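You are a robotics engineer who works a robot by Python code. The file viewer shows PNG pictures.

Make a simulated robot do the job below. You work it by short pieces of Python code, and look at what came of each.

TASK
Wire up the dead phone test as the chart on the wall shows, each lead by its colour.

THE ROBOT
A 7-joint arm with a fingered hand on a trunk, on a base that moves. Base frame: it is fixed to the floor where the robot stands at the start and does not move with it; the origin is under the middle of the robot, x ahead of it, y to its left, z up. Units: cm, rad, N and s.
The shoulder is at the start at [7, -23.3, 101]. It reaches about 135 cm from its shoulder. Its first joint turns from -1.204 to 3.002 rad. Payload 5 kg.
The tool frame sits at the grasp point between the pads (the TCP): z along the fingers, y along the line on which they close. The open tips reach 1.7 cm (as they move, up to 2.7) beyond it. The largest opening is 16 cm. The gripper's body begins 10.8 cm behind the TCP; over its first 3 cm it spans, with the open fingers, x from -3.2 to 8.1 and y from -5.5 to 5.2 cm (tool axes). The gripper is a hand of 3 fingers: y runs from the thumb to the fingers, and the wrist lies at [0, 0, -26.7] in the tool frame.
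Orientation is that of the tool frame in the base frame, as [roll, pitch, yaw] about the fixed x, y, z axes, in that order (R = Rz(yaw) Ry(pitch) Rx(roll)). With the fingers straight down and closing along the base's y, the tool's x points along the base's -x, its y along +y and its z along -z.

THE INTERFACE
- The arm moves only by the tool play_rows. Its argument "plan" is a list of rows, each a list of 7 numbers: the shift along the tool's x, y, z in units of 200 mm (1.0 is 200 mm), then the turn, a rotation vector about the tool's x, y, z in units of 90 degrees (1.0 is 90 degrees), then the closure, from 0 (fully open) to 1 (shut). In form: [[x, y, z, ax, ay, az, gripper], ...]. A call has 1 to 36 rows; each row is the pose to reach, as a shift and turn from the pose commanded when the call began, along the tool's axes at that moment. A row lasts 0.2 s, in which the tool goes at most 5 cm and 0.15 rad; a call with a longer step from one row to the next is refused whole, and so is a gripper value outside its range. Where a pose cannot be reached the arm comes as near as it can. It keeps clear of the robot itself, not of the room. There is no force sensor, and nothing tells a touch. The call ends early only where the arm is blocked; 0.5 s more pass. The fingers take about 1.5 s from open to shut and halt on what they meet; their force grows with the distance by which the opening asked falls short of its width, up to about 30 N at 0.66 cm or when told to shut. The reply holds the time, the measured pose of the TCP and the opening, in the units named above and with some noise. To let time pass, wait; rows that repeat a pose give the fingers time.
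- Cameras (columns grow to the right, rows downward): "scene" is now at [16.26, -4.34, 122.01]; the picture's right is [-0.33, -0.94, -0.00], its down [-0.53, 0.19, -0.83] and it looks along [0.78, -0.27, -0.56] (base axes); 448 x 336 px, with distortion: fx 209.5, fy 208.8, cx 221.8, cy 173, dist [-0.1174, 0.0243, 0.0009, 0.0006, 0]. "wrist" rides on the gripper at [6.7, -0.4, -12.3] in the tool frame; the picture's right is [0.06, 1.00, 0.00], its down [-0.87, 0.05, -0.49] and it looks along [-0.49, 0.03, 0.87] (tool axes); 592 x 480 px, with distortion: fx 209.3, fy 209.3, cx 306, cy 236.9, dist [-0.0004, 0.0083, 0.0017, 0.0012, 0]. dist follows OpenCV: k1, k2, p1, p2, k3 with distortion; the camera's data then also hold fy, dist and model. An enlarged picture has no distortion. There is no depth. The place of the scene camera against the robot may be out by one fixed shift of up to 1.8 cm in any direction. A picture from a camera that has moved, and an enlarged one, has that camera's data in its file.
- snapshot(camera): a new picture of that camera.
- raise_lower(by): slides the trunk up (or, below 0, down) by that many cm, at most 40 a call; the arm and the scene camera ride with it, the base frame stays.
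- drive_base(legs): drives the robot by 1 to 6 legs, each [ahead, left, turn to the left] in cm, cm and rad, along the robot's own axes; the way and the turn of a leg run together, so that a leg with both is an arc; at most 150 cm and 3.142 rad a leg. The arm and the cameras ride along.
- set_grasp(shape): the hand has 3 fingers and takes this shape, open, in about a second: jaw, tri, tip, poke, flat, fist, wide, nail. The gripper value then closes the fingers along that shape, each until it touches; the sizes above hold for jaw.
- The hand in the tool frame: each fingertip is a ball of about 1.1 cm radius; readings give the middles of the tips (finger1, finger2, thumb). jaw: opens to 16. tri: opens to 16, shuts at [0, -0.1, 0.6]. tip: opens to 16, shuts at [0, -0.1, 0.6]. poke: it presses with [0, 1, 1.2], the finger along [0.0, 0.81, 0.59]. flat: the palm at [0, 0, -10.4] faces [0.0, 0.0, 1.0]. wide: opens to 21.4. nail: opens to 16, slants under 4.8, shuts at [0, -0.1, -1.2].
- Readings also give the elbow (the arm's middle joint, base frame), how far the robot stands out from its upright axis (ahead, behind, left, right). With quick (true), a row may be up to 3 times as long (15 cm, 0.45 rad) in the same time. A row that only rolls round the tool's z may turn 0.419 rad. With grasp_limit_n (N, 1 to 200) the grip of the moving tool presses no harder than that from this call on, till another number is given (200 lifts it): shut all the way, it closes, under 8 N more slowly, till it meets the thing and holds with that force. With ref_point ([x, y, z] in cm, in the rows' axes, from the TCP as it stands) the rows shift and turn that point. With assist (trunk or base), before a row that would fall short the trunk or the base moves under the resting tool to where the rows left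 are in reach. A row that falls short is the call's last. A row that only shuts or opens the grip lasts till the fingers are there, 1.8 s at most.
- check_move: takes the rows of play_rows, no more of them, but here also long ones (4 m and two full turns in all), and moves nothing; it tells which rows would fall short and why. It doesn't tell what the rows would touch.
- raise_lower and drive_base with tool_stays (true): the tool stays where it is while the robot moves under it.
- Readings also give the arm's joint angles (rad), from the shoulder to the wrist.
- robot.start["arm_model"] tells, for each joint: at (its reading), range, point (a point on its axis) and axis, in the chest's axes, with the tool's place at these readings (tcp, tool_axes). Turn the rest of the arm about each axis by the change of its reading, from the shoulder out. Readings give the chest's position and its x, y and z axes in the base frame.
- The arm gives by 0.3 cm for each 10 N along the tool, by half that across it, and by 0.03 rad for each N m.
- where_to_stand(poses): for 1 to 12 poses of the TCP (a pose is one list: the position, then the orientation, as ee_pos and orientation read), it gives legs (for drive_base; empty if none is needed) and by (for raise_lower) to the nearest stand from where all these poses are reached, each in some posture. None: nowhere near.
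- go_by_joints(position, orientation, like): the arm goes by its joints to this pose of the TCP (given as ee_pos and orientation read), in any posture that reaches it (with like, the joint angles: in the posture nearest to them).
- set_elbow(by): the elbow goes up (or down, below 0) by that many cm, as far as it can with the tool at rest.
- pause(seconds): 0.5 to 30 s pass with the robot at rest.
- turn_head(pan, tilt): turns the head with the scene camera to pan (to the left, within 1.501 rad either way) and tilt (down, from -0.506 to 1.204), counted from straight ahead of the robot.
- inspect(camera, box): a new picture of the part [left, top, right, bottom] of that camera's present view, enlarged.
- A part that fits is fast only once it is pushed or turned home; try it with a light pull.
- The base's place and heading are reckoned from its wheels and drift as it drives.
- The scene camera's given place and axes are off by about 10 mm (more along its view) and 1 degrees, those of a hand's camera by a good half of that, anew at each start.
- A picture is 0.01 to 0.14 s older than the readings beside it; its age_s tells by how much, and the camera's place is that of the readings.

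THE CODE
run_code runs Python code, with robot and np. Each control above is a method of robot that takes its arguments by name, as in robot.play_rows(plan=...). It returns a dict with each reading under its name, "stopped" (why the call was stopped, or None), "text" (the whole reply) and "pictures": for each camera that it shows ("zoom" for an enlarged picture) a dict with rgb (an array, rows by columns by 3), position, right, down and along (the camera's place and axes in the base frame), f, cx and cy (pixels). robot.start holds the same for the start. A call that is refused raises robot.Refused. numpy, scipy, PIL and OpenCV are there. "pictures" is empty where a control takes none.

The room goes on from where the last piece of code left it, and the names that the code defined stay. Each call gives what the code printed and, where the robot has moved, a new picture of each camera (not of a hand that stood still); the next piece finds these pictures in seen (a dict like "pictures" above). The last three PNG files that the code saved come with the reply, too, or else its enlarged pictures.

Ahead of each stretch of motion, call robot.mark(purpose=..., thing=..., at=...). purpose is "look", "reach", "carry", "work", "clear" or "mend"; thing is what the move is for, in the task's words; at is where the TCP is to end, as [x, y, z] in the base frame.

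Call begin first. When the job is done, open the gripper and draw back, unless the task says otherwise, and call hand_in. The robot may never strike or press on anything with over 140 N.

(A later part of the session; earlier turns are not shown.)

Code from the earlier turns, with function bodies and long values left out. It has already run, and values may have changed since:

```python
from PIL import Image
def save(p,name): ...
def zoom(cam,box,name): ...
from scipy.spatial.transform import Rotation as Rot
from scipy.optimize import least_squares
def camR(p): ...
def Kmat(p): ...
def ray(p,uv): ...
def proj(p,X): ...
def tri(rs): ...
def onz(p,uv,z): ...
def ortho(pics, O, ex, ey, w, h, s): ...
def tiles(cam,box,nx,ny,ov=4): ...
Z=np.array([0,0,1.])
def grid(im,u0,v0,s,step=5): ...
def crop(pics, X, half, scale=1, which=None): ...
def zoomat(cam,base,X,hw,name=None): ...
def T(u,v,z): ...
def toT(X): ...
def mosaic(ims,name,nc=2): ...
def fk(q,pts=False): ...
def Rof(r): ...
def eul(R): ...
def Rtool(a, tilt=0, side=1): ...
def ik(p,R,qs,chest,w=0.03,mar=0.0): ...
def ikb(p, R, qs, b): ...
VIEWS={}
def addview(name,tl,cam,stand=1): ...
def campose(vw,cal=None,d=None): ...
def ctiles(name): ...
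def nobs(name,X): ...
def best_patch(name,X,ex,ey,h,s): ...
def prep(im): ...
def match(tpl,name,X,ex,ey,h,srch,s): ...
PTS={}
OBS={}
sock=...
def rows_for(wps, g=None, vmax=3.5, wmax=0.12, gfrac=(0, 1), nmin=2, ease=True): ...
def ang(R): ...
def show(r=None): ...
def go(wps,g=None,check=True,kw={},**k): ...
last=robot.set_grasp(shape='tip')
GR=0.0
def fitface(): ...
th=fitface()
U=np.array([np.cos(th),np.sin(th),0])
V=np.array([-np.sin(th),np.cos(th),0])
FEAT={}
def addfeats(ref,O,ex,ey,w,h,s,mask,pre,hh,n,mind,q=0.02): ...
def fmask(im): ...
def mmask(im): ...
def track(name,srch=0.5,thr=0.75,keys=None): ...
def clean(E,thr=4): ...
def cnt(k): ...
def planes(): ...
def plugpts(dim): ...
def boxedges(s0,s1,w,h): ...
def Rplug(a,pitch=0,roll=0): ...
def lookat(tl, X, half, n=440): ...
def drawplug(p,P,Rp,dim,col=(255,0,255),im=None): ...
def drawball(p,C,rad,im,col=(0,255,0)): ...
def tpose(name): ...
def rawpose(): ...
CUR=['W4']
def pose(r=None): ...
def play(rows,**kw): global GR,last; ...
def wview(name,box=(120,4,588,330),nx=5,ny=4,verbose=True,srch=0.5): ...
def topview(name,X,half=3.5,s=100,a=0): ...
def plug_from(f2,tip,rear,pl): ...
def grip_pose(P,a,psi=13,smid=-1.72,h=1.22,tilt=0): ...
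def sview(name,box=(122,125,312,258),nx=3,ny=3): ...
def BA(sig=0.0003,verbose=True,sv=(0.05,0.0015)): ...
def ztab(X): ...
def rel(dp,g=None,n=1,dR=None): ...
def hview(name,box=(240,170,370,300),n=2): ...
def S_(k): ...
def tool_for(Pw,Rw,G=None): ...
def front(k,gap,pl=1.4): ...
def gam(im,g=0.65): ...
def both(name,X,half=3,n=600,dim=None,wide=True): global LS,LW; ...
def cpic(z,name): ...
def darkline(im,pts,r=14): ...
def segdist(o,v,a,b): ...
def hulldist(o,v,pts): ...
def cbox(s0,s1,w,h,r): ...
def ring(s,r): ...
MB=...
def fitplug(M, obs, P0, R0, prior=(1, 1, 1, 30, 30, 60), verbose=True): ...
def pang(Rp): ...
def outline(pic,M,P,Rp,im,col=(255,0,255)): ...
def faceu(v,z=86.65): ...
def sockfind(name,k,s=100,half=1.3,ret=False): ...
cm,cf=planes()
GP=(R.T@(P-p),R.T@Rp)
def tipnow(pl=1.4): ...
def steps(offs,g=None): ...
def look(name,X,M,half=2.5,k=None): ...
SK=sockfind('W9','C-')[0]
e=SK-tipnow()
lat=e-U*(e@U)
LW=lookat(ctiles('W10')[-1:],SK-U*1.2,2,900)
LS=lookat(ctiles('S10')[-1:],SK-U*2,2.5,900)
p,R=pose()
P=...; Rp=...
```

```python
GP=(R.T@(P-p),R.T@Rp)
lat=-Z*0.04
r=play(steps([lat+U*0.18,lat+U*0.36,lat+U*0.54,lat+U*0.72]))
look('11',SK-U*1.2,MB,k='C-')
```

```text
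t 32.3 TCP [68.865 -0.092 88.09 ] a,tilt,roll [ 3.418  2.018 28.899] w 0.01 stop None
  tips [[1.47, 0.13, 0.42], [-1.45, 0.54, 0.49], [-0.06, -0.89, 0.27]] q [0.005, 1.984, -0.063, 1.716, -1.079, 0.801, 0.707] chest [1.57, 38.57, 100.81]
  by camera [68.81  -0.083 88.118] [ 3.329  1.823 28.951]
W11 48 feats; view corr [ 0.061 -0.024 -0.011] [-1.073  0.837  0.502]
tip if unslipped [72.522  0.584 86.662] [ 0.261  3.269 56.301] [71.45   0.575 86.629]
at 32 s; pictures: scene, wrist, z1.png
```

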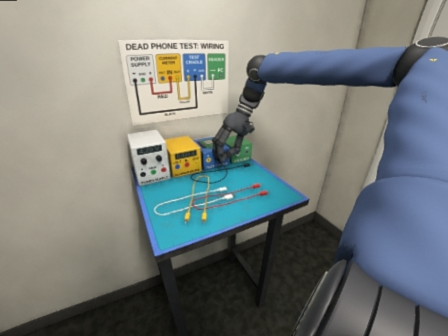

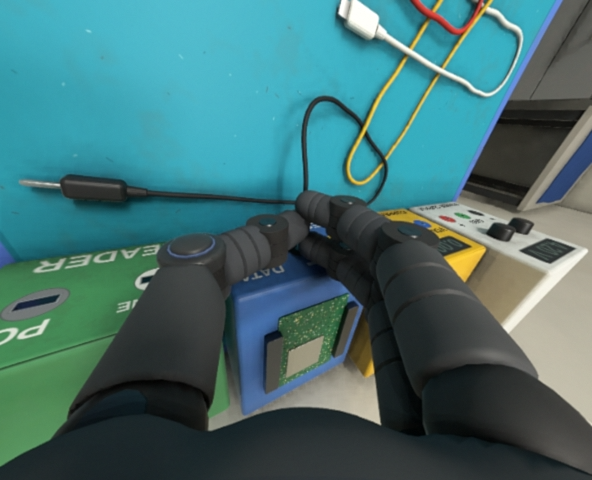

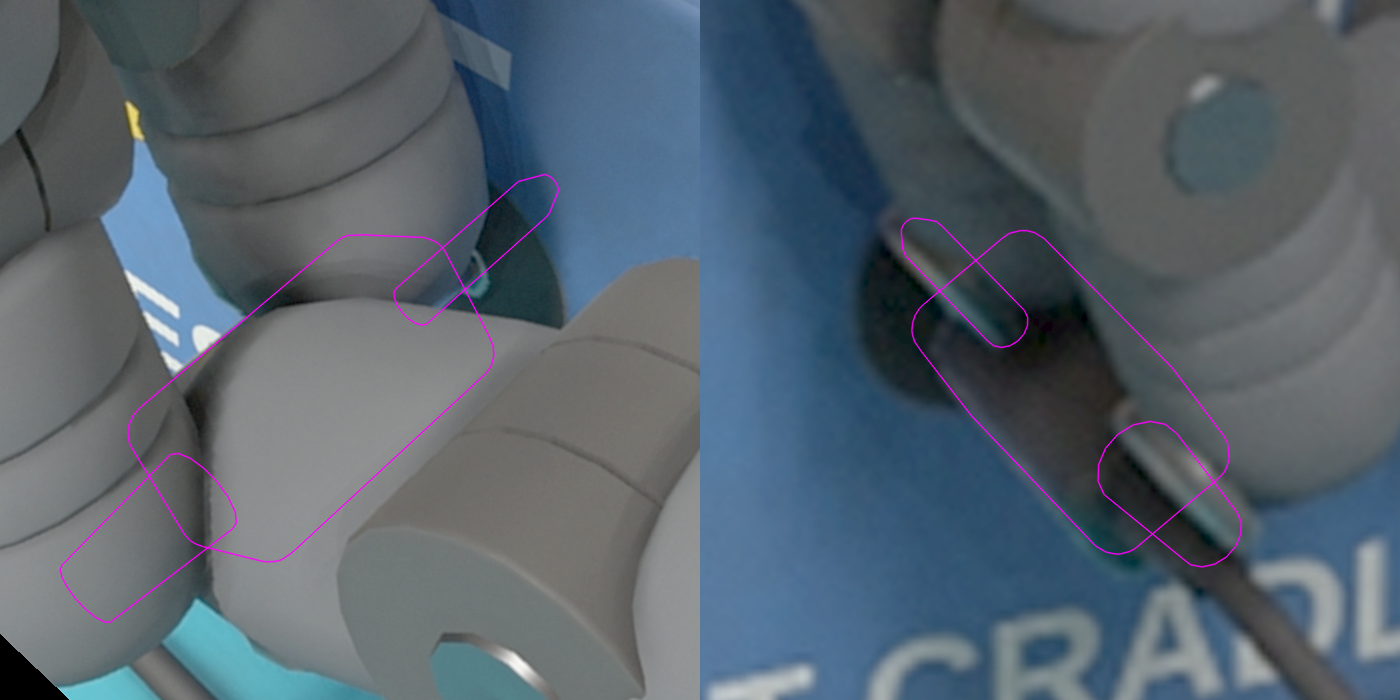

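```python
R00=np.array([[-1,0,0],[0,1,0],[0,0,-1.]])
def Rgrip(Rp,psi,tilt):
    return Rp@Rot.from_euler('y',-np.radians(tilt)).as_matrix()@Rot.from_euler('z',np.radians(psi)).as_matrix()@R00@Rot.from_euler('x',-0.033).as_matrix()
def grip2(P,Rp,psi,tilt,smid,h=0,l=0):
    R=Rgrip(Rp,psi,tilt); return P+Rp@np.array([smid,l,h])-R@np.array([-0.75,-0.05,0.555]),R
def handpts(p,R,y=1.6):
    # rough ball model of the hand in tip shape, tips at +-y
    out=[]
    for x,sg,rk in ((1.5,1,1.3),(-1.5,1,1.3),(0,-1,1.55)):
        J=np.array([[x,sg*y,0.55],[x,sg*(y+1.85),-1.35],[x,sg*(4.6+0.5*y),-4.9],[x,sg*4.0,-10.4]]); rr=[1.1,1.3,rk,1.3]
        for i in range(3):
            for f in np.linspace(0,1,6): out.append((*(J[i]*(1-f)+J[i+1]*f),rr[i]*(1-f)+rr[i+1]*f))
    for x in (-2.3,0,2.3):
        for yy in np.linspace(-4.5,4.5,7):
            for z in (-11.7,-13.5,-15.5): out.append((x,yy,z,1.2))
    out+= [(6.7,-0.4,-12.6,1.7),(0,0,-20,4),(0,0,-26,4.5)]
    out=np.array(out); return out[:,:3]@R.T+p,out[:,3]
def boxes():
    v0=toT(PTS['C-'])[1]-0.395; uf=cf[0]; zt=cm[0]
    B={'PS':(uf-0.15,90,19.6+v0,31.3+v0,zt+14.95),'meter':(uf-0.05,90,7.1+v0,18.8+v0,zt+10.4),'cradle':(uf,90,-5.5+v0,6.3+v0,zt+7.9),'board':(uf+2.2,90,-3.5+v0,4.4+v0,zt+8.8),'reader':(uf,90,-16.5+v0,-6.4+v0,zt+7.8)}
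    out={k:(np.array([b[0],b[2],zt-5]),np.array([b[1],b[3],b[4]])) for k,b in B.items()}
    for i,v in enumerate((28.1,22.85)): out[f'knob{i}']=(np.array([uf-1.45,v+v0-1.0,zt+8.5]),np.array([uf,v+v0+1.0,zt+10.6]))
    return out
def clear(p,R,y=1.6,extra={}):
    C,rr=handpts(p,R,y); t=toT(C); d={}
    for k,(lo,hi) in {**boxes(),**extra}.items():
        x=(np.linalg.norm(np.maximum(0,np.maximum(lo-t,t-hi)),axis=1)-rr).min()
        if x<3: d[k]=round(float(x),2)
    d['mat']=round(float((C[:,2]-rr).min()-cm[0]),2)
    return d
SK=sockfind('W9','C-')[0]
Pn=SK-U*0.7-Z*0.04
pr,Rr=grip2(Pn,Rplug(0,3,40),19,18,-1.8)
print(ang(Rr),clear(pr,Rr,2.35),clear(pr+U*0.7,Rr),clear(pr+U*0.7,Rr,2.0))
p,R=pose()
g_open=1-2.6/16
rows=steps([0*U],g_open); GR_=GR; GR=g_open
rows+=go([(pr,Rr)],vmax=0.6,wmax=0.08,check=False); GR=GR_
print(robot.check_move(plan=rows)['text'])
robot.mark(purpose='mend',thing='black lead plug, grip anew',at=pr.tolist())
r=play(rows)
both('12',SK-U*1.6,3,800)
```

```text
[24.381 39.32  32.477] {'cradle': 1.05, 'reader': 1.3, 'mat': 1.69} {'cradle': 0.61, 'board': 2.81, 'reader': 0.82, 'mat': 2.09} {'cradle': 0.47, 'board': 2.69, 'reader': 0.71, 'mat': 1.87}
every row is in reach
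fingertips at the last pose, as now bent (base frame): [[62.3, -24.6, 85.4], [64.7, -25.2, 87.2], [63.5, -26.1, 85.7]]
t 35.4 TCP [68.326  0.197 86.42 ] a,tilt,roll [24.494 39.943 32.512] w 2.6 stop None
  tips [[1.52, 2.26, 0.68], [-1.48, 2.35, 0.64], [0.0, -2.52, 0.59]] q [0.721, 1.937, -0.784, 1.943, -0.627, 0.562, 0.618] chest [1.4, 38.62, 101.05]
  by camera [68.301  0.123 86.431] [24.532 39.767 32.574]
W12 37 feats; view corr [0.094 0.034 0.047] [-1.22  -0.135 -0.097]
at 35 s; pictures: scene, wrist, z1.png
```

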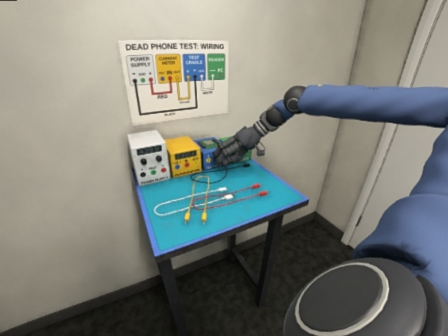

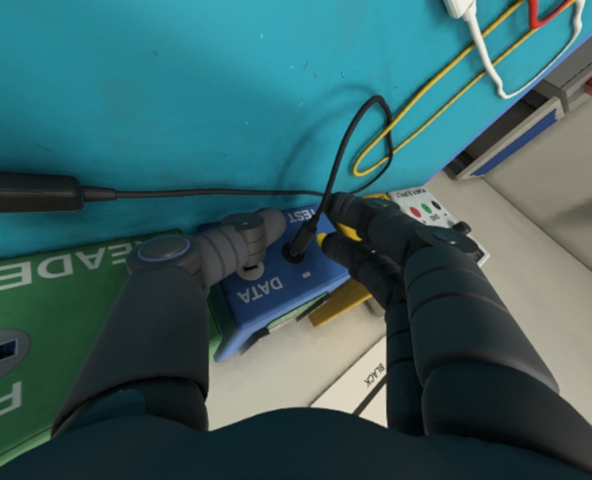

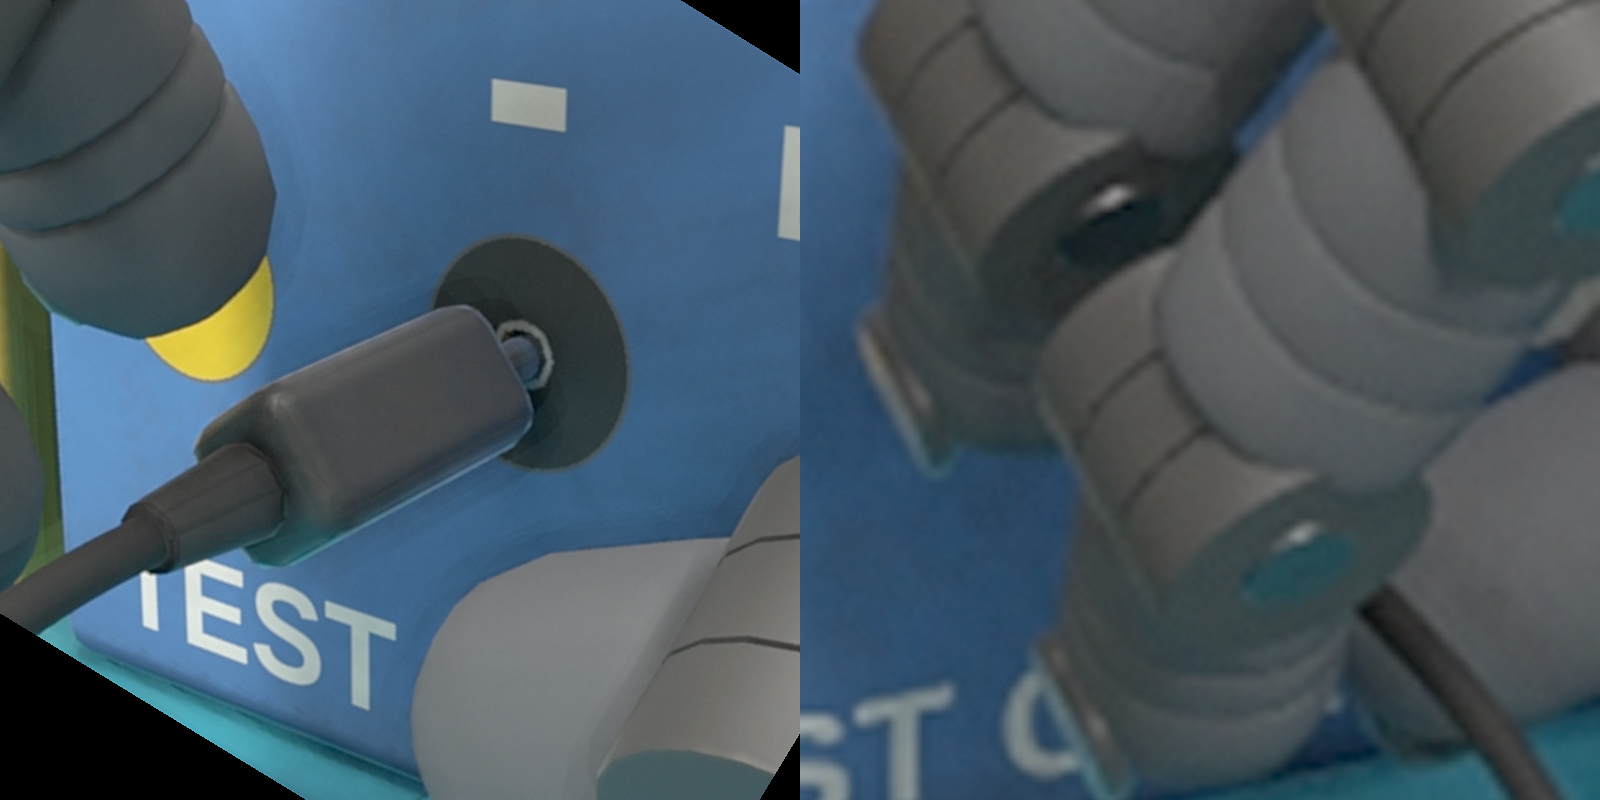

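```python
p,R=pose(); print(clear(p,R,2.35), 'camera',toT(campose(VIEWS['W12'])[0]))
P,Rp=fitplug(MB,[(LW,'body',[(275,383),(350,350),(430,313),(460,305),(490,320),(510,360),(532,410),(520,440),(420,495),(320,548),(270,567),(248,550),(196,445),(215,418)]),
 (LW,'rel',[(135,505),(180,477),(200,560),(165,572)]),(LW,'pin',[(510,339),(528,379)])],Pn,Rplug(0,3,50),prior=(0.5,0.08,0.08,30,30,60))
Image.fromarray(outline(LW,MB,P,Rp,gam(LW['rgb'],0.55))).save('z1.png')
print(toT(sockfind('W12','C-')[0]))
print([Rp.T@(p+R@np.array(t)-P) for t in last['fingertips']])
```

```text
{'cradle': 0.8, 'reader': 1.06, 'mat': 1.58} camera [58.449 -8.493 91.802]
res [-0.01 -0.01  0.   -0.02  0.   -0.   -0.02 -0.01 -0.01 -0.   -0.01 -0.02 -0.   -0.    0.01  0.01  0.01  0.01  0.    0.01]
front [70.979  0.717 86.488] tip [72.376  0.691 86.56 ] a,pitch,roll [-1.075  2.983 56.026] sig [0.129 0.026 0.039] [0.305 2.013 1.456]
[71.436  0.518 86.638]
[array([-4.559,  1.049, -1.087]), array([-1.914,  2.354, -0.528]), array([-1.619, -2.551,  0.802])]
at 35 s; pictures: z1.png
```

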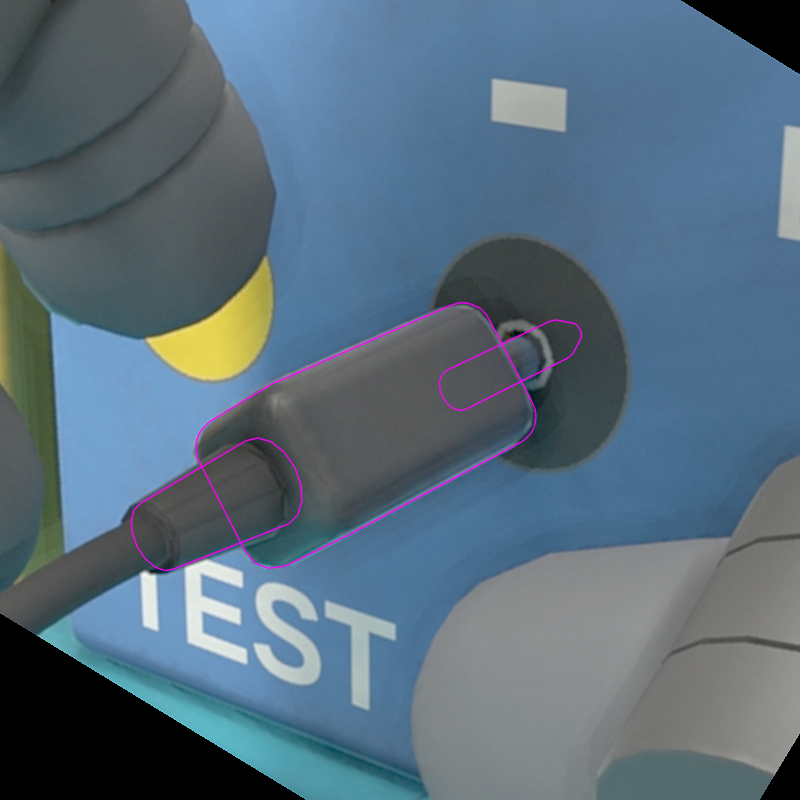

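```python
def gw(w): return 1-w/16
robot.mark(purpose='work',thing='black lead plug into test cradle -',at=(p+U*0.85).tolist())
g1=gw(0.45); lat=Z*0.06
rows=steps([0*U],g1)+steps([lat+U*x for x in (0.2,0.4,0.6,0.75,0.88)],g1)
r=play(rows,grasp_limit_n=20)
both('13',SK-U*1.3,3,800)
```

```text
t 37.5 TCP [68.828  0.184 86.44 ] a,tilt,roll [24.548 39.833 32.372] w 0.58 stop None
  tips [[1.54, 1.47, 0.54], [-1.49, 1.42, 0.7], [-0.07, -1.22, 0.39]] q [0.709, 1.927, -0.77, 1.93, -0.639, 0.562, 0.611] chest [1.47, 38.51, 101.06]
  by camera [68.781 -0.037 86.498] [24.554 39.76  32.372]
W13 41 feats; view corr [ 0.096 -0.022  0.073] [0.217 0.036 0.458]
at 38 s; pictures: scene, wrist, z1.png
```

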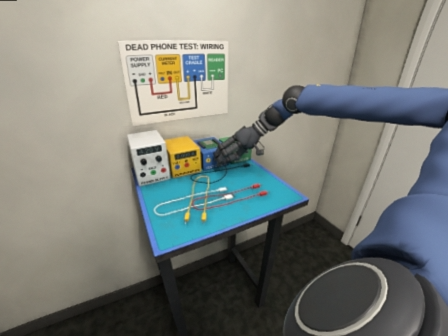

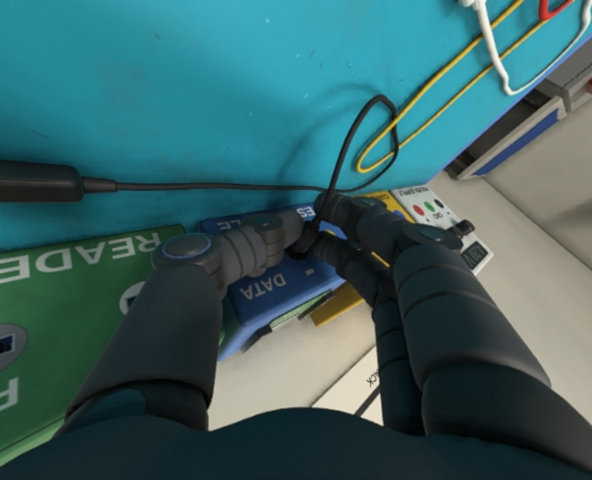

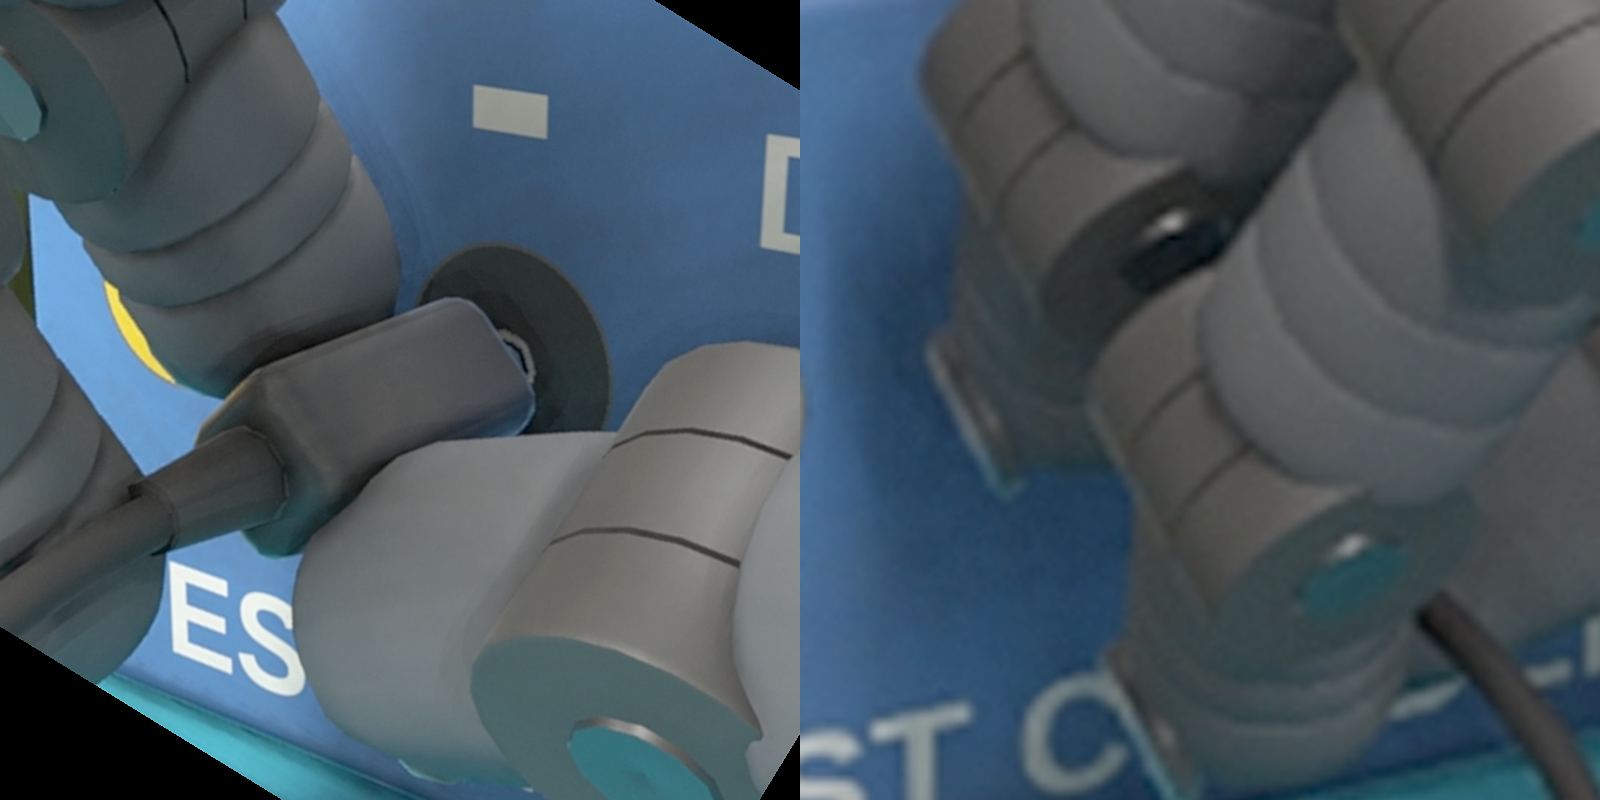

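```python
def fit_in(M,obs,SKp,gap0,roll0,verbose=True):
    # pin passes through socket centre SKp; unknown gap, yaw, pitch, roll, small side play
    rs=[(ray(pic,q),part) for pic,part,pts in obs for q in pts]
    def mk(x):
        Rp=Rplug(x[1],x[2],x[3]); return SKp-Rp[:,0]*x[0]+V*x[4]+Z*x[5],Rp
    def f(x):
        P,Rp=mk(x); return np.r_[[(hulldist(o,v,M[part][0]@Rp.T+P)-M[part][1]+0.008)/0.02 for (o,v),part in rs],x[1]/5,x[2]/5,(x[3]-roll0)/30,x[4]/0.02,x[5]/0.02]
    s=least_squares(f,[gap0,0,0,roll0,0,0],loss='soft_l1',f_scale=1.5,x_scale=[1,10,10,30,1,1])
    if verbose: print('gap,a,pitch,roll',s.x[:4],s.x[4:],'res',(s.fun[:-5]*0.02).round(2))
    return mk(s.x)
SK13=sockfind('W13','C-',ret=True); print(toT(SK13[0]),SK13[1:3]); print([ (k,toT(sockfind('W13',k)[0]),sockfind('W13',k)[1]) for k in ('PS+','PHONE')])
P,Rp=fit_in(MB,[(LW,'body',[(265,367),(350,334),(430,301),(460,298),(490,320),(515,355),(535,400),(520,432),(300,548),(275,556),(245,535),(196,445),(225,400)]),(LW,'rel',[(135,485),(190,453),(215,535),(175,549)])],SK13[0],0.4,40)
Image.fromarray(outline(LW,MB,P,Rp,gam(LW['rgb'],0.55))).save('z1.png')
p,R=pose(); print([Rp.T@(p+R@np.array(t)-P) for t in last['fingertips']]); print(clear(p,R,1.4))
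ims=[ortho(ctiles(v),T(cf[0],14,93),-V,-Z,34,12,30) for v in ('S2','S13')]; mosaic(ims,'z2.png',1)
```

```text
[71.436  0.492 86.646] (np.float64(0.6111111111111112), np.float64(97.41787884485801))
[('PS+', array([71.322, 21.914, 86.627]), np.float64(1.0)), ('PHONE', array([71.487, -9.072, 86.65 ]), np.float64(0.5833333333333334))]
gap,a,pitch,roll [ 0.503  2.069 -0.567 51.967] [0.012 0.005] res [ 0.   -0.01  0.01 -0.03 -0.02  0.02 -0.01 -0.02 -0.01 -0.02 -0.01 -0.01 -0.02  0.01  0.01  0.01  0.02]
[array([-3.786,  0.276, -1.204]), array([-1.077,  1.438, -0.482]), array([-1.56 , -1.467,  0.157])]
{'cradle': 0.55, 'board': 2.75, 'reader': 0.87, 'mat': 2.1}
at 38 s; pictures: z1.png, z2.png
```

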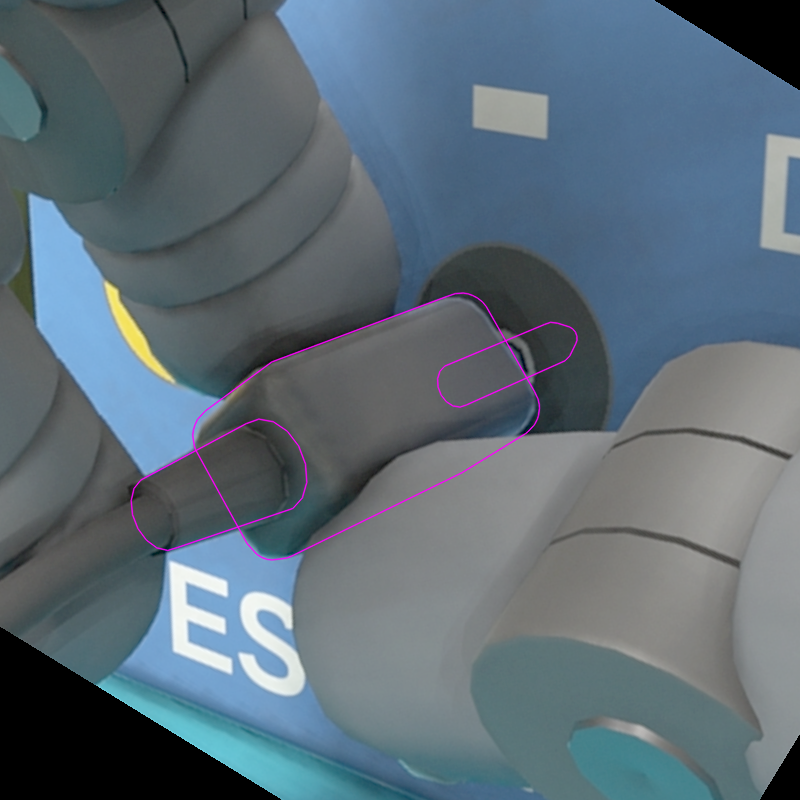

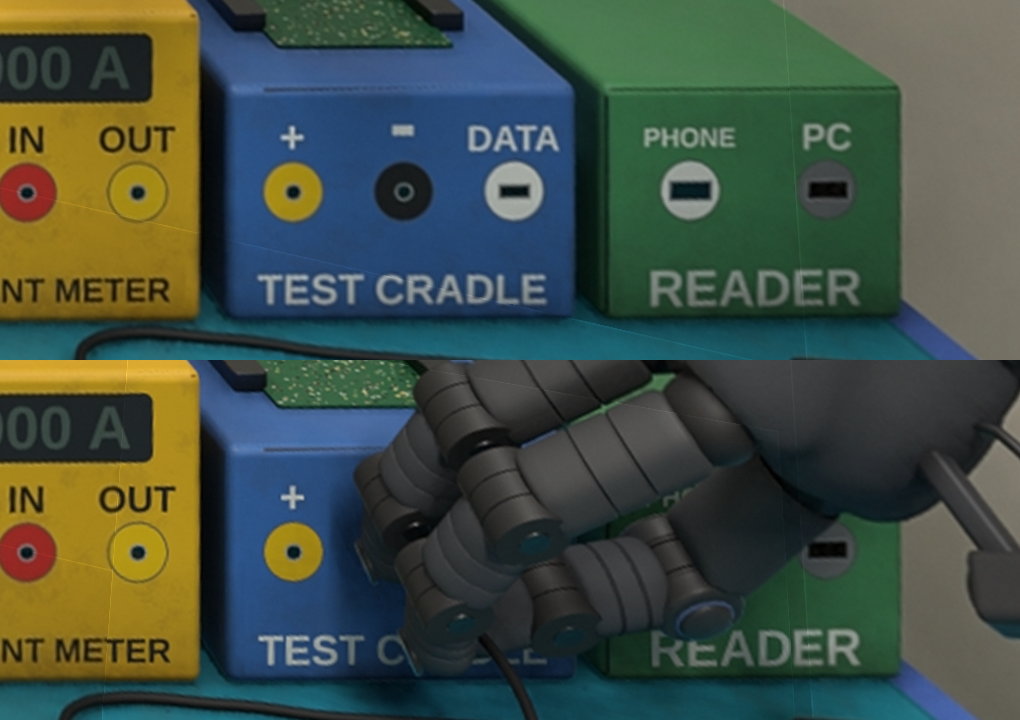

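```python
E=BA(); cm,cf=planes()
for nm in ('S0','S1','W1','W2','W4','W5','W7','W8','W9','W10','W12','W13'):
    out=[]
    for k in ('C-','C+','DATA','PS+'):
        try:
            o_=sockfind(nm,k)
            if o_ and o_[1]>0.55: out.append((k,toT(o_[0])[1:].round(2).tolist()))
        except Exception as ex: pass
    print(nm,out,VIEWS[nm]['d'][:3].round(2))
for nm in ('W13',):
    for (v,k),e in E.items():
        if v==nm: print(k,toT(PTS[k]).round(2),round(e,1),cnt(k),end=' | ')
ims=[ortho(ctiles(v),T(cf[0],6,90),-V,-Z,12,8,60) for v in ('S0','W13','W12','W8')]; mosaic(ims,'z2.png',2)
```

```text
wrist(tool axes) [-0.151  0.041 -0.273] [-3.888  1.284 -6.815] nobs 1729 median 0.27 bad 0
mat z [82.126 -0.    -0.001] 0.0032713392486130033 63 face u [71.489 -0.006 -0.001] 0.007012950212228475 49
S0 [('C-', [0.54, 86.61]), ('C+', [4.23, 86.61]), ('DATA', [-3.16, 86.61]), ('PS+', [22.02, 86.61])] [-0.14  0.1  -0.05]
S1 [('C-', [0.54, 86.61]), ('C+', [4.24, 86.6]), ('DATA', [-3.16, 86.61]), ('PS+', [22.02, 86.62])] [0.01 0.   0.  ]
W1 [('C-', [0.54, 86.62]), ('C+', [4.24, 86.61]), ('DATA', [-3.16, 86.62]), ('PS+', [22.02, 86.6])] [ 0.01  0.02 -0.01]
W2 [('C-', [0.54, 86.63]), ('C+', [4.26, 86.61]), ('DATA', [-3.15, 86.63]), ('PS+', [22.02, 86.61])] [ 0.03 -0.08 -0.03]
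W4 [('C-', [0.54, 86.63]), ('DATA', [-3.16, 86.63])] [ 0.09 -0.03  0.05]
W5 [('C-', [0.49, 86.59]), ('DATA', [-3.16, 86.62])] [ 0.02  0.08 -0.06]
W7 [('C-', [0.54, 86.62]), ('C+', [4.24, 86.62]), ('DATA', [-3.18, 86.61])] [-0.08 -0.05  0.  ]
W8 [('C-', [0.54, 86.62]), ('C+', [4.22, 86.62]), ('DATA', [-3.16, 86.62])] [-0.01  0.09 -0.02]
W9 [('C-', [0.53, 86.62]), ('DATA', [-3.16, 86.62]), ('PS+', [21.99, 86.62])] [-0.05 -0.02  0.12]
W10 [('C-', [0.53, 86.63]), ('PS+', [21.99, 86.62])] [-0.05 -0.04  0.01]
W12 [('C-', [0.53, 86.61]), ('C+', [4.22, 86.61]), ('DATA', [-3.16, 86.61]), ('PS+', [22.01, 86.61])] [0.07 0.03 0.03]
W13 [('C-', [0.53, 86.62]), ('PS+', [22.0, 86.61])] [ 0.1  -0.02  0.07]
f0 [71.35 25.46 88.  ] 1.0 19 | f1 [71.32 29.21 88.65] 0.4 18 | f3 [71.37 22.05 88.44] 0.7 19 | f4 [71.34 26.54 83.48] 0.2 19 | f5 [71.36 22.8  83.47] 0.1 18 | f6 [71.33 28.23 83.69] 0.1 19 | f9 [71.32 30.25 83.47] 0.2 19 | f11 [71.35 25.07 83.14] 0.3 18 | f12 [71.37 21.32 83.52] 0.2 20 | f13 [71.52 -3.57 88.65] 0.2 17 | f16 [71.51 -1.97 88.52] 0.6 17 | f19 [71.49  0.32 88.74] 0.4 15 | f32 [71.55 -9.29 83.6 ] 0.5 13 | f33 [71.41 16.02 83.23] 0.5 16 | f36 [71.31 25.81 86.66] 0.0 19 | f37 [71.28 29.47 86.66] 0.2 17 | f38 [71.33 22.11 86.66] 0.2 18 | f42 [ 71.56 -11.44  83.84] 0.7 20 | f47 [71.34 26.89 88.65] 0.7 19 | f48 [71.4  17.62 83.19] 0.0 16 | m0 [70.33 17.88 82.11] 0.3 15 | m1 [63.53 18.34 82.11] 0.2 20 | m2 [68.2  28.44 82.11] 0.5 13 | m3 [60.22 29.46 82.11] 0.5 19 | m12 [68.91 21.65 82.11] 0.7 20 | m16 [65.16 24.49 82.11] 0.1 20 | m17 [62.6  -0.3  82.12] 0.3 21 | m23 [60.78  1.66 82.13] 0.6 13 | m32 [61.18 -1.57 82.13] 0.7 24 | m34 [59.74 18.91 82.11] 0.4 21 | m41 [53.96 21.69 82.09] 0.8 19 | m45 [65.39 15.66 82.12] 0.2 21 | m46 [59.5  21.97 82.11] 0.3 21 | m54 [68.73 24.12 82.11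] 0.5 19 | m57 [60.39  6.81 82.13] 0.7 19 | m58 [56.47 25.65 82.11] 0.4 8 | m59 [59.65 26.48 82.1 ] 0.1 20 | m60 [58.12  8.67 82.12] 0.4 11 | m67 [65.9  -3.97 82.12] 1.0 17 | m68 [62.02 -6.78 82.11] 0.2 10 |
at 38 s; pictures: z2.png
```

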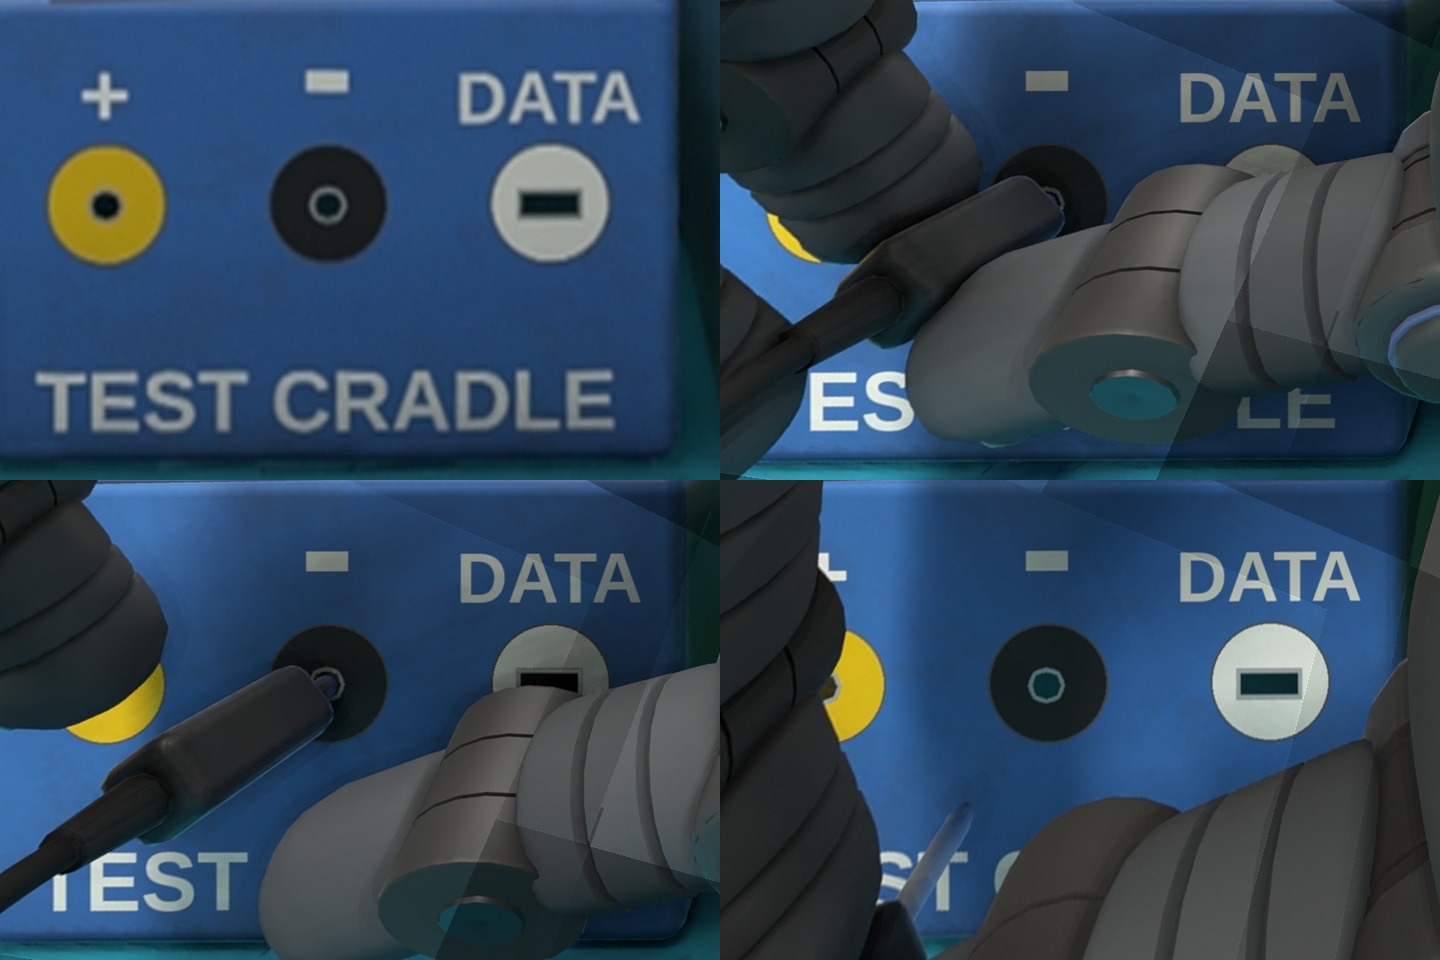

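```python
th=th-np.arctan(cf[1]); U=np.array([np.cos(th),np.sin(th),0]); V=np.array([-np.sin(th),np.cos(th),0]); cm,cf=planes(); print(np.degrees(th))
ZT=cm[0]
SOCK={}
for k in sock:
    L=[sockfind(v,k) for v in ('S0','S1','W1','W2','W7','W8')]; L=[x[0] for x in L if x and x[1]>0.8]
    SOCK[k]=np.median(L,axis=0); PTS[k]=SOCK[k].copy(); print(k,toT(SOCK[k]),len(L))
def pnp(name):
    vw=VIEWS[name]; ks=[k for (v,k) in OBS if v==name and k in FEAT and cnt(k)>=4]; X=np.array([PTS[k] for k in ks]); xy=np.array([OBS[(name,k)] for k in ks])
    def f(d):
        p_,R_=campose(vw,d=d); c=(X-p_)@R_; sg=np.sqrt(0.0003**2+(0.012/c[:,2])**2)*(1+(xy**2).sum(1))**0.5
        return np.r_[((c[:,:2]/c[:,2:]-xy)/sg[:,None]).ravel(),d[:3]/0.08,d[3:]/0.002]
    if len(ks): 
        s=least_squares(f,vw['d'],loss='soft_l1',f_scale=1,x_scale=[1,1,1,.02,.02,.02]); s=least_squares(f,s.x,loss='cauchy',f_scale=2,x_scale=[1,1,1,.02,.02,.02]); vw['d']=s.x
        return len(ks),np.median(abs(s.fun[:-6])).round(2)
    return 0,0
def wview(name,box=(60,4,588,400),nx=6,ny=5,verbose=True,srch=0.5):
    addview(name,tiles('wrist',list(box),nx,ny),'wrist'); VIEWS[name]['tips']=np.array(last['fingertips'])
    track(name,srch); o_=pnp(name); CUR[0]=name; print(name,o_,'corr',VIEWS[name]['d'][:3],VIEWS[name]['d'][3:]*1000)
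def both(name,X,half=3,n=700,M=None,g=0.6):
    wview('W'+name)
    S=robot.snapshot(camera='scene')['pictures']['scene']
    addview('S'+name,tiles('scene',[122,125,312,258],3,3)+[zoomat('scene',S,X,25)],'scene'); track('S'+name); pnp('S'+name)
    W=robot.snapshot(camera='wrist')['pictures']['wrist']; VIEWS['W'+name]['tiles'].append(zoomat('wrist',W,X,58))
    global LW,LS
    LW=lookat(ctiles('W'+name)[-1:],X,half,n); LS=lookat(ctiles('S'+name)[-1:],X,half,n)
    p,R=pose(); ims=[gam(l['rgb'],g) for l in (LW,LS)]
    if M: ims=[outline(l,M,p+R@GP[0],R@GP[1],i) for l,i in zip((LW,LS),ims)]
    mosaic(ims,'z1.png')
def chain(segs):
    # segs: list of (waypoints, grip, options); rows all relative to the present pose
    global GR
    p0,R0=pose(); rows=[]; keep=GR; cur=(p0,R0); import builtins
    global pose_override
    for wps,g,opt in segs:
        if wps is None: rr=[[0,0,0,0,0,0,g]]
        else: rr=rows_from(cur,wps,g,**opt)
        for x in rr:
            pp=cur[0]+cur[1]@np.array(x[:3])*20; RR=cur[1]@Rot.from_rotvec(np.array(x[3:6])*np.pi/2).as_matrix()
            rows.append([float(a) for a in list(R0.T@(pp-p0)/20)+list(Rot.from_matrix(R0.T@RR).as_rotvec()/(np.pi/2))+[x[6]]])
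        GR=rows[-1][6]
        if wps is not None: cur=wps[-1]
    GR=keep; return rows
def rows_from(cur,wps,g,**opt):
    global pose
    keep=pose; pose=lambda r=None: cur
    try: return rows_for(wps,g,**opt)
    finally: pose=keep
def path_clear(rows,extra={}):
    p0,R0=pose(); d={}
    for x in rows:
        c=clear(p0+R0@np.array(x[:3])*20,R0@Rot.from_rotvec(np.array(x[3:6])*np.pi/2).as_matrix(),max(1.3,(1-x[6])*8+1.1),extra)
        for k,v in c.items(): d[k]=min(v,d.get(k,99))
    return d
def run(rows,dry=False,**kw):
    c=robot.check_move(plan=rows[:36])['text']; print(len(rows),'rows;',c.split('fingertips')[0].strip(),path_clear(rows))
    if dry or not c.startswith('every'): return None
    return play(rows,**kw)
SK=SOCK['C-']; Rp=Rplug(0,0,40)
pb,Rb=grip2(SK-U*0.5,Rp,30,22,-3.35)
pe=pb+U*1.05
rows=chain([(None,gw(1.5),{}),([(pb,Rb)],None,dict(vmax=0.6,wmax=0.08)),(None,0.99,{}),([(pe,Rb)],None,dict(vmax=0.22,ease=False))])
robot.mark(purpose='work',thing='black lead plug, press home in test cradle -',at=pe.tolist())
r=run(rows); print('aim',toT(pe))
both('14',SK-U*1.3,3,800)
```

```text
mat z [82.126 -0.    -0.001] 0.0032713392219108073 63 face u [71.488 -0.    -0.001] 0.007012701380190833 49
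-21.73680432882054
PS- [71.488 28.979 86.615] 2
GND [71.488 25.287 86.614] 5
PS+ [71.488 21.592 86.611] 4
VOLT [71.488 16.405 86.609] 4
IN [71.488 12.703 86.607] 4
OUT [71.488  9.005 86.609] 3
C+ [71.488  3.81  86.61 ] 4
C- [71.488  0.113 86.618] 6
DATA [71.488 -3.585 86.62 ] 5
PHONE [71.488 -9.477 86.614] 3
PC [ 71.488 -14.061  86.625] 2
13 rows; every row is in reach {'cradle': 0.59, 'board': 2.8, 'reader': 0.84, 'mat': 1.91}
t 41.7 TCP [67.669 -0.29  86.42 ] a,tilt,roll [31.557 42.013 26.226] w 0.0 stop None
  tips [[1.46, -0.04, 0.39], [-1.57, 0.98, 0.62], [-0.03, -0.83, 0.26]] q [0.702, 1.958, -0.78, 1.963, -0.607, 0.543, 0.475] chest [1.43, 38.52, 101.05]
  by camera [67.709 -0.343 86.506] [31.737 42.131 26.161]
aim [67.863 -0.324 86.598]
W14 (34, np.float64(0.17)) corr [0.066 0.009 0.035] [0.569 0.205 0.007]
at 42 s; pictures: scene, wrist, z1.png
```

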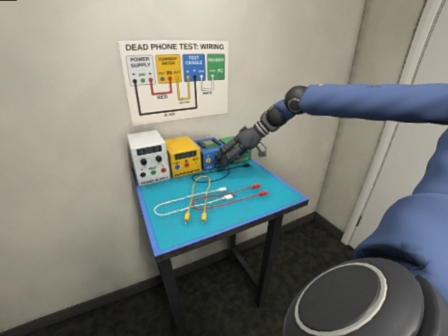

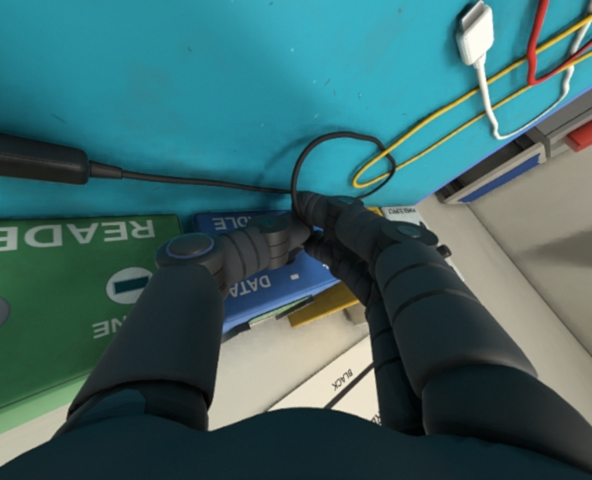

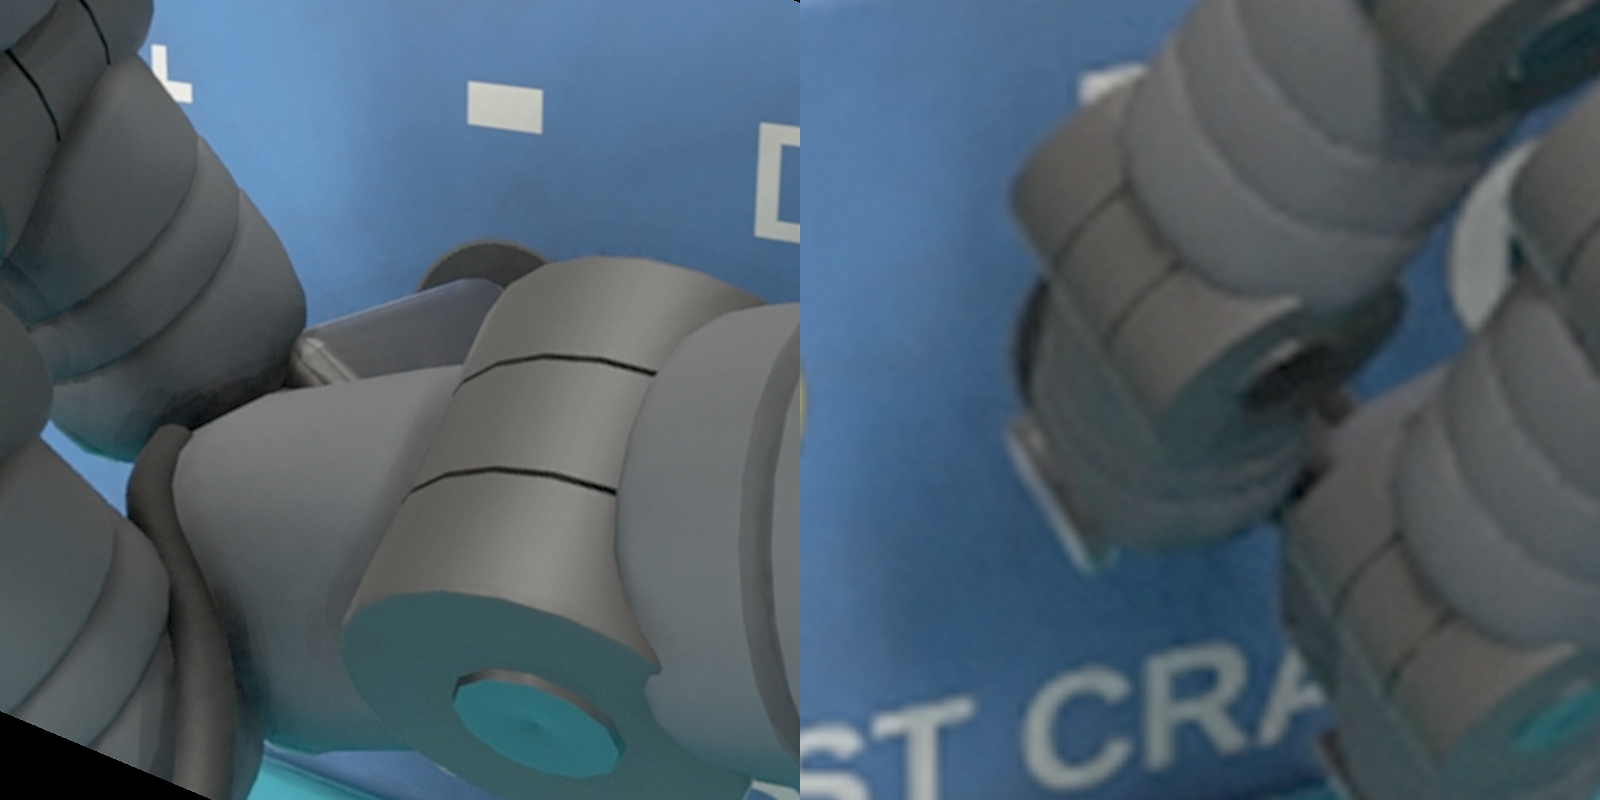

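```python
P,Rp=fit_in(MB,[(LW,'body',[(306,330),(370,308),(440,284),(470,278),(500,287),(294,345)])],SK,0.1,45)
Image.fromarray(outline(LW,MB,P,Rp,gam(LW['rgb'],0.55))).save('z1.png')
p,R=pose(); print(toT(p),[Rp.T@(p+R@np.array(t)-P) for t in last['fingertips']])
```

```text
gap,a,pitch,roll [ 0.058  4.693 -1.892 37.404] [-0.    -0.002] res [ 0.    0.    0.01 -0.01 -0.   -0.01]
[67.697 -0.269 86.524] [array([-4.729, -0.85 , -1.069]), array([-2.641,  1.419, -0.195]), array([-3.26 , -0.903, -0.231])]
at 42 s; pictures: z1.png
```

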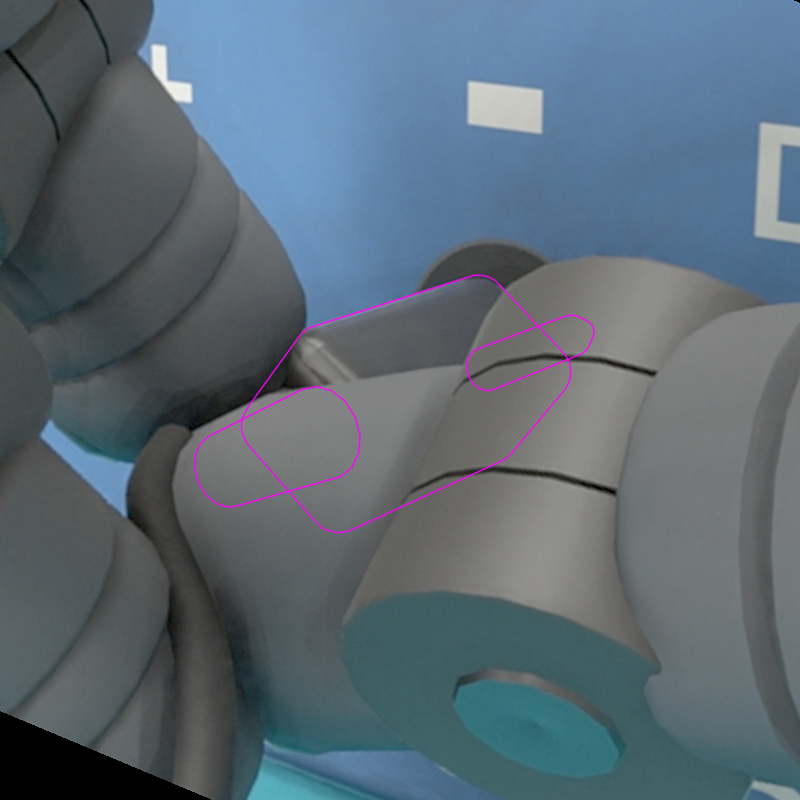

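```python
r=play(steps([U*0.12,U*0.25]))
both('15',SK-U*1.3,3,800); print(toT(pose()[0]))
ims=[ortho(ctiles(v)[-1:],T(cf[0],3,89),-V,-Z,8,5,110) for v in ('W14','W15')]; mosaic(ims,'z2.png',1)
```

```text
t 42.5 TCP [67.725 -0.321 86.39 ] a,tilt,roll [31.738 42.098 26.251] w 0.0 stop None
  tips [[1.46, -0.04, 0.39], [-1.57, 0.98, 0.62], [-0.05, -0.73, 0.07]] q [0.702, 1.957, -0.78, 1.962, -0.607, 0.545, 0.473] chest [1.49, 38.61, 100.91]
  by camera [67.753 -0.369 86.483] [31.736 42.067 26.208]
W15 (36, np.float64(0.21)) corr [0.057 0.003 0.033] [ 0.431  0.314 -0.214]
[67.743 -0.301 86.495]
at 43 s; pictures: scene, wrist, z1.png, z2.png
```

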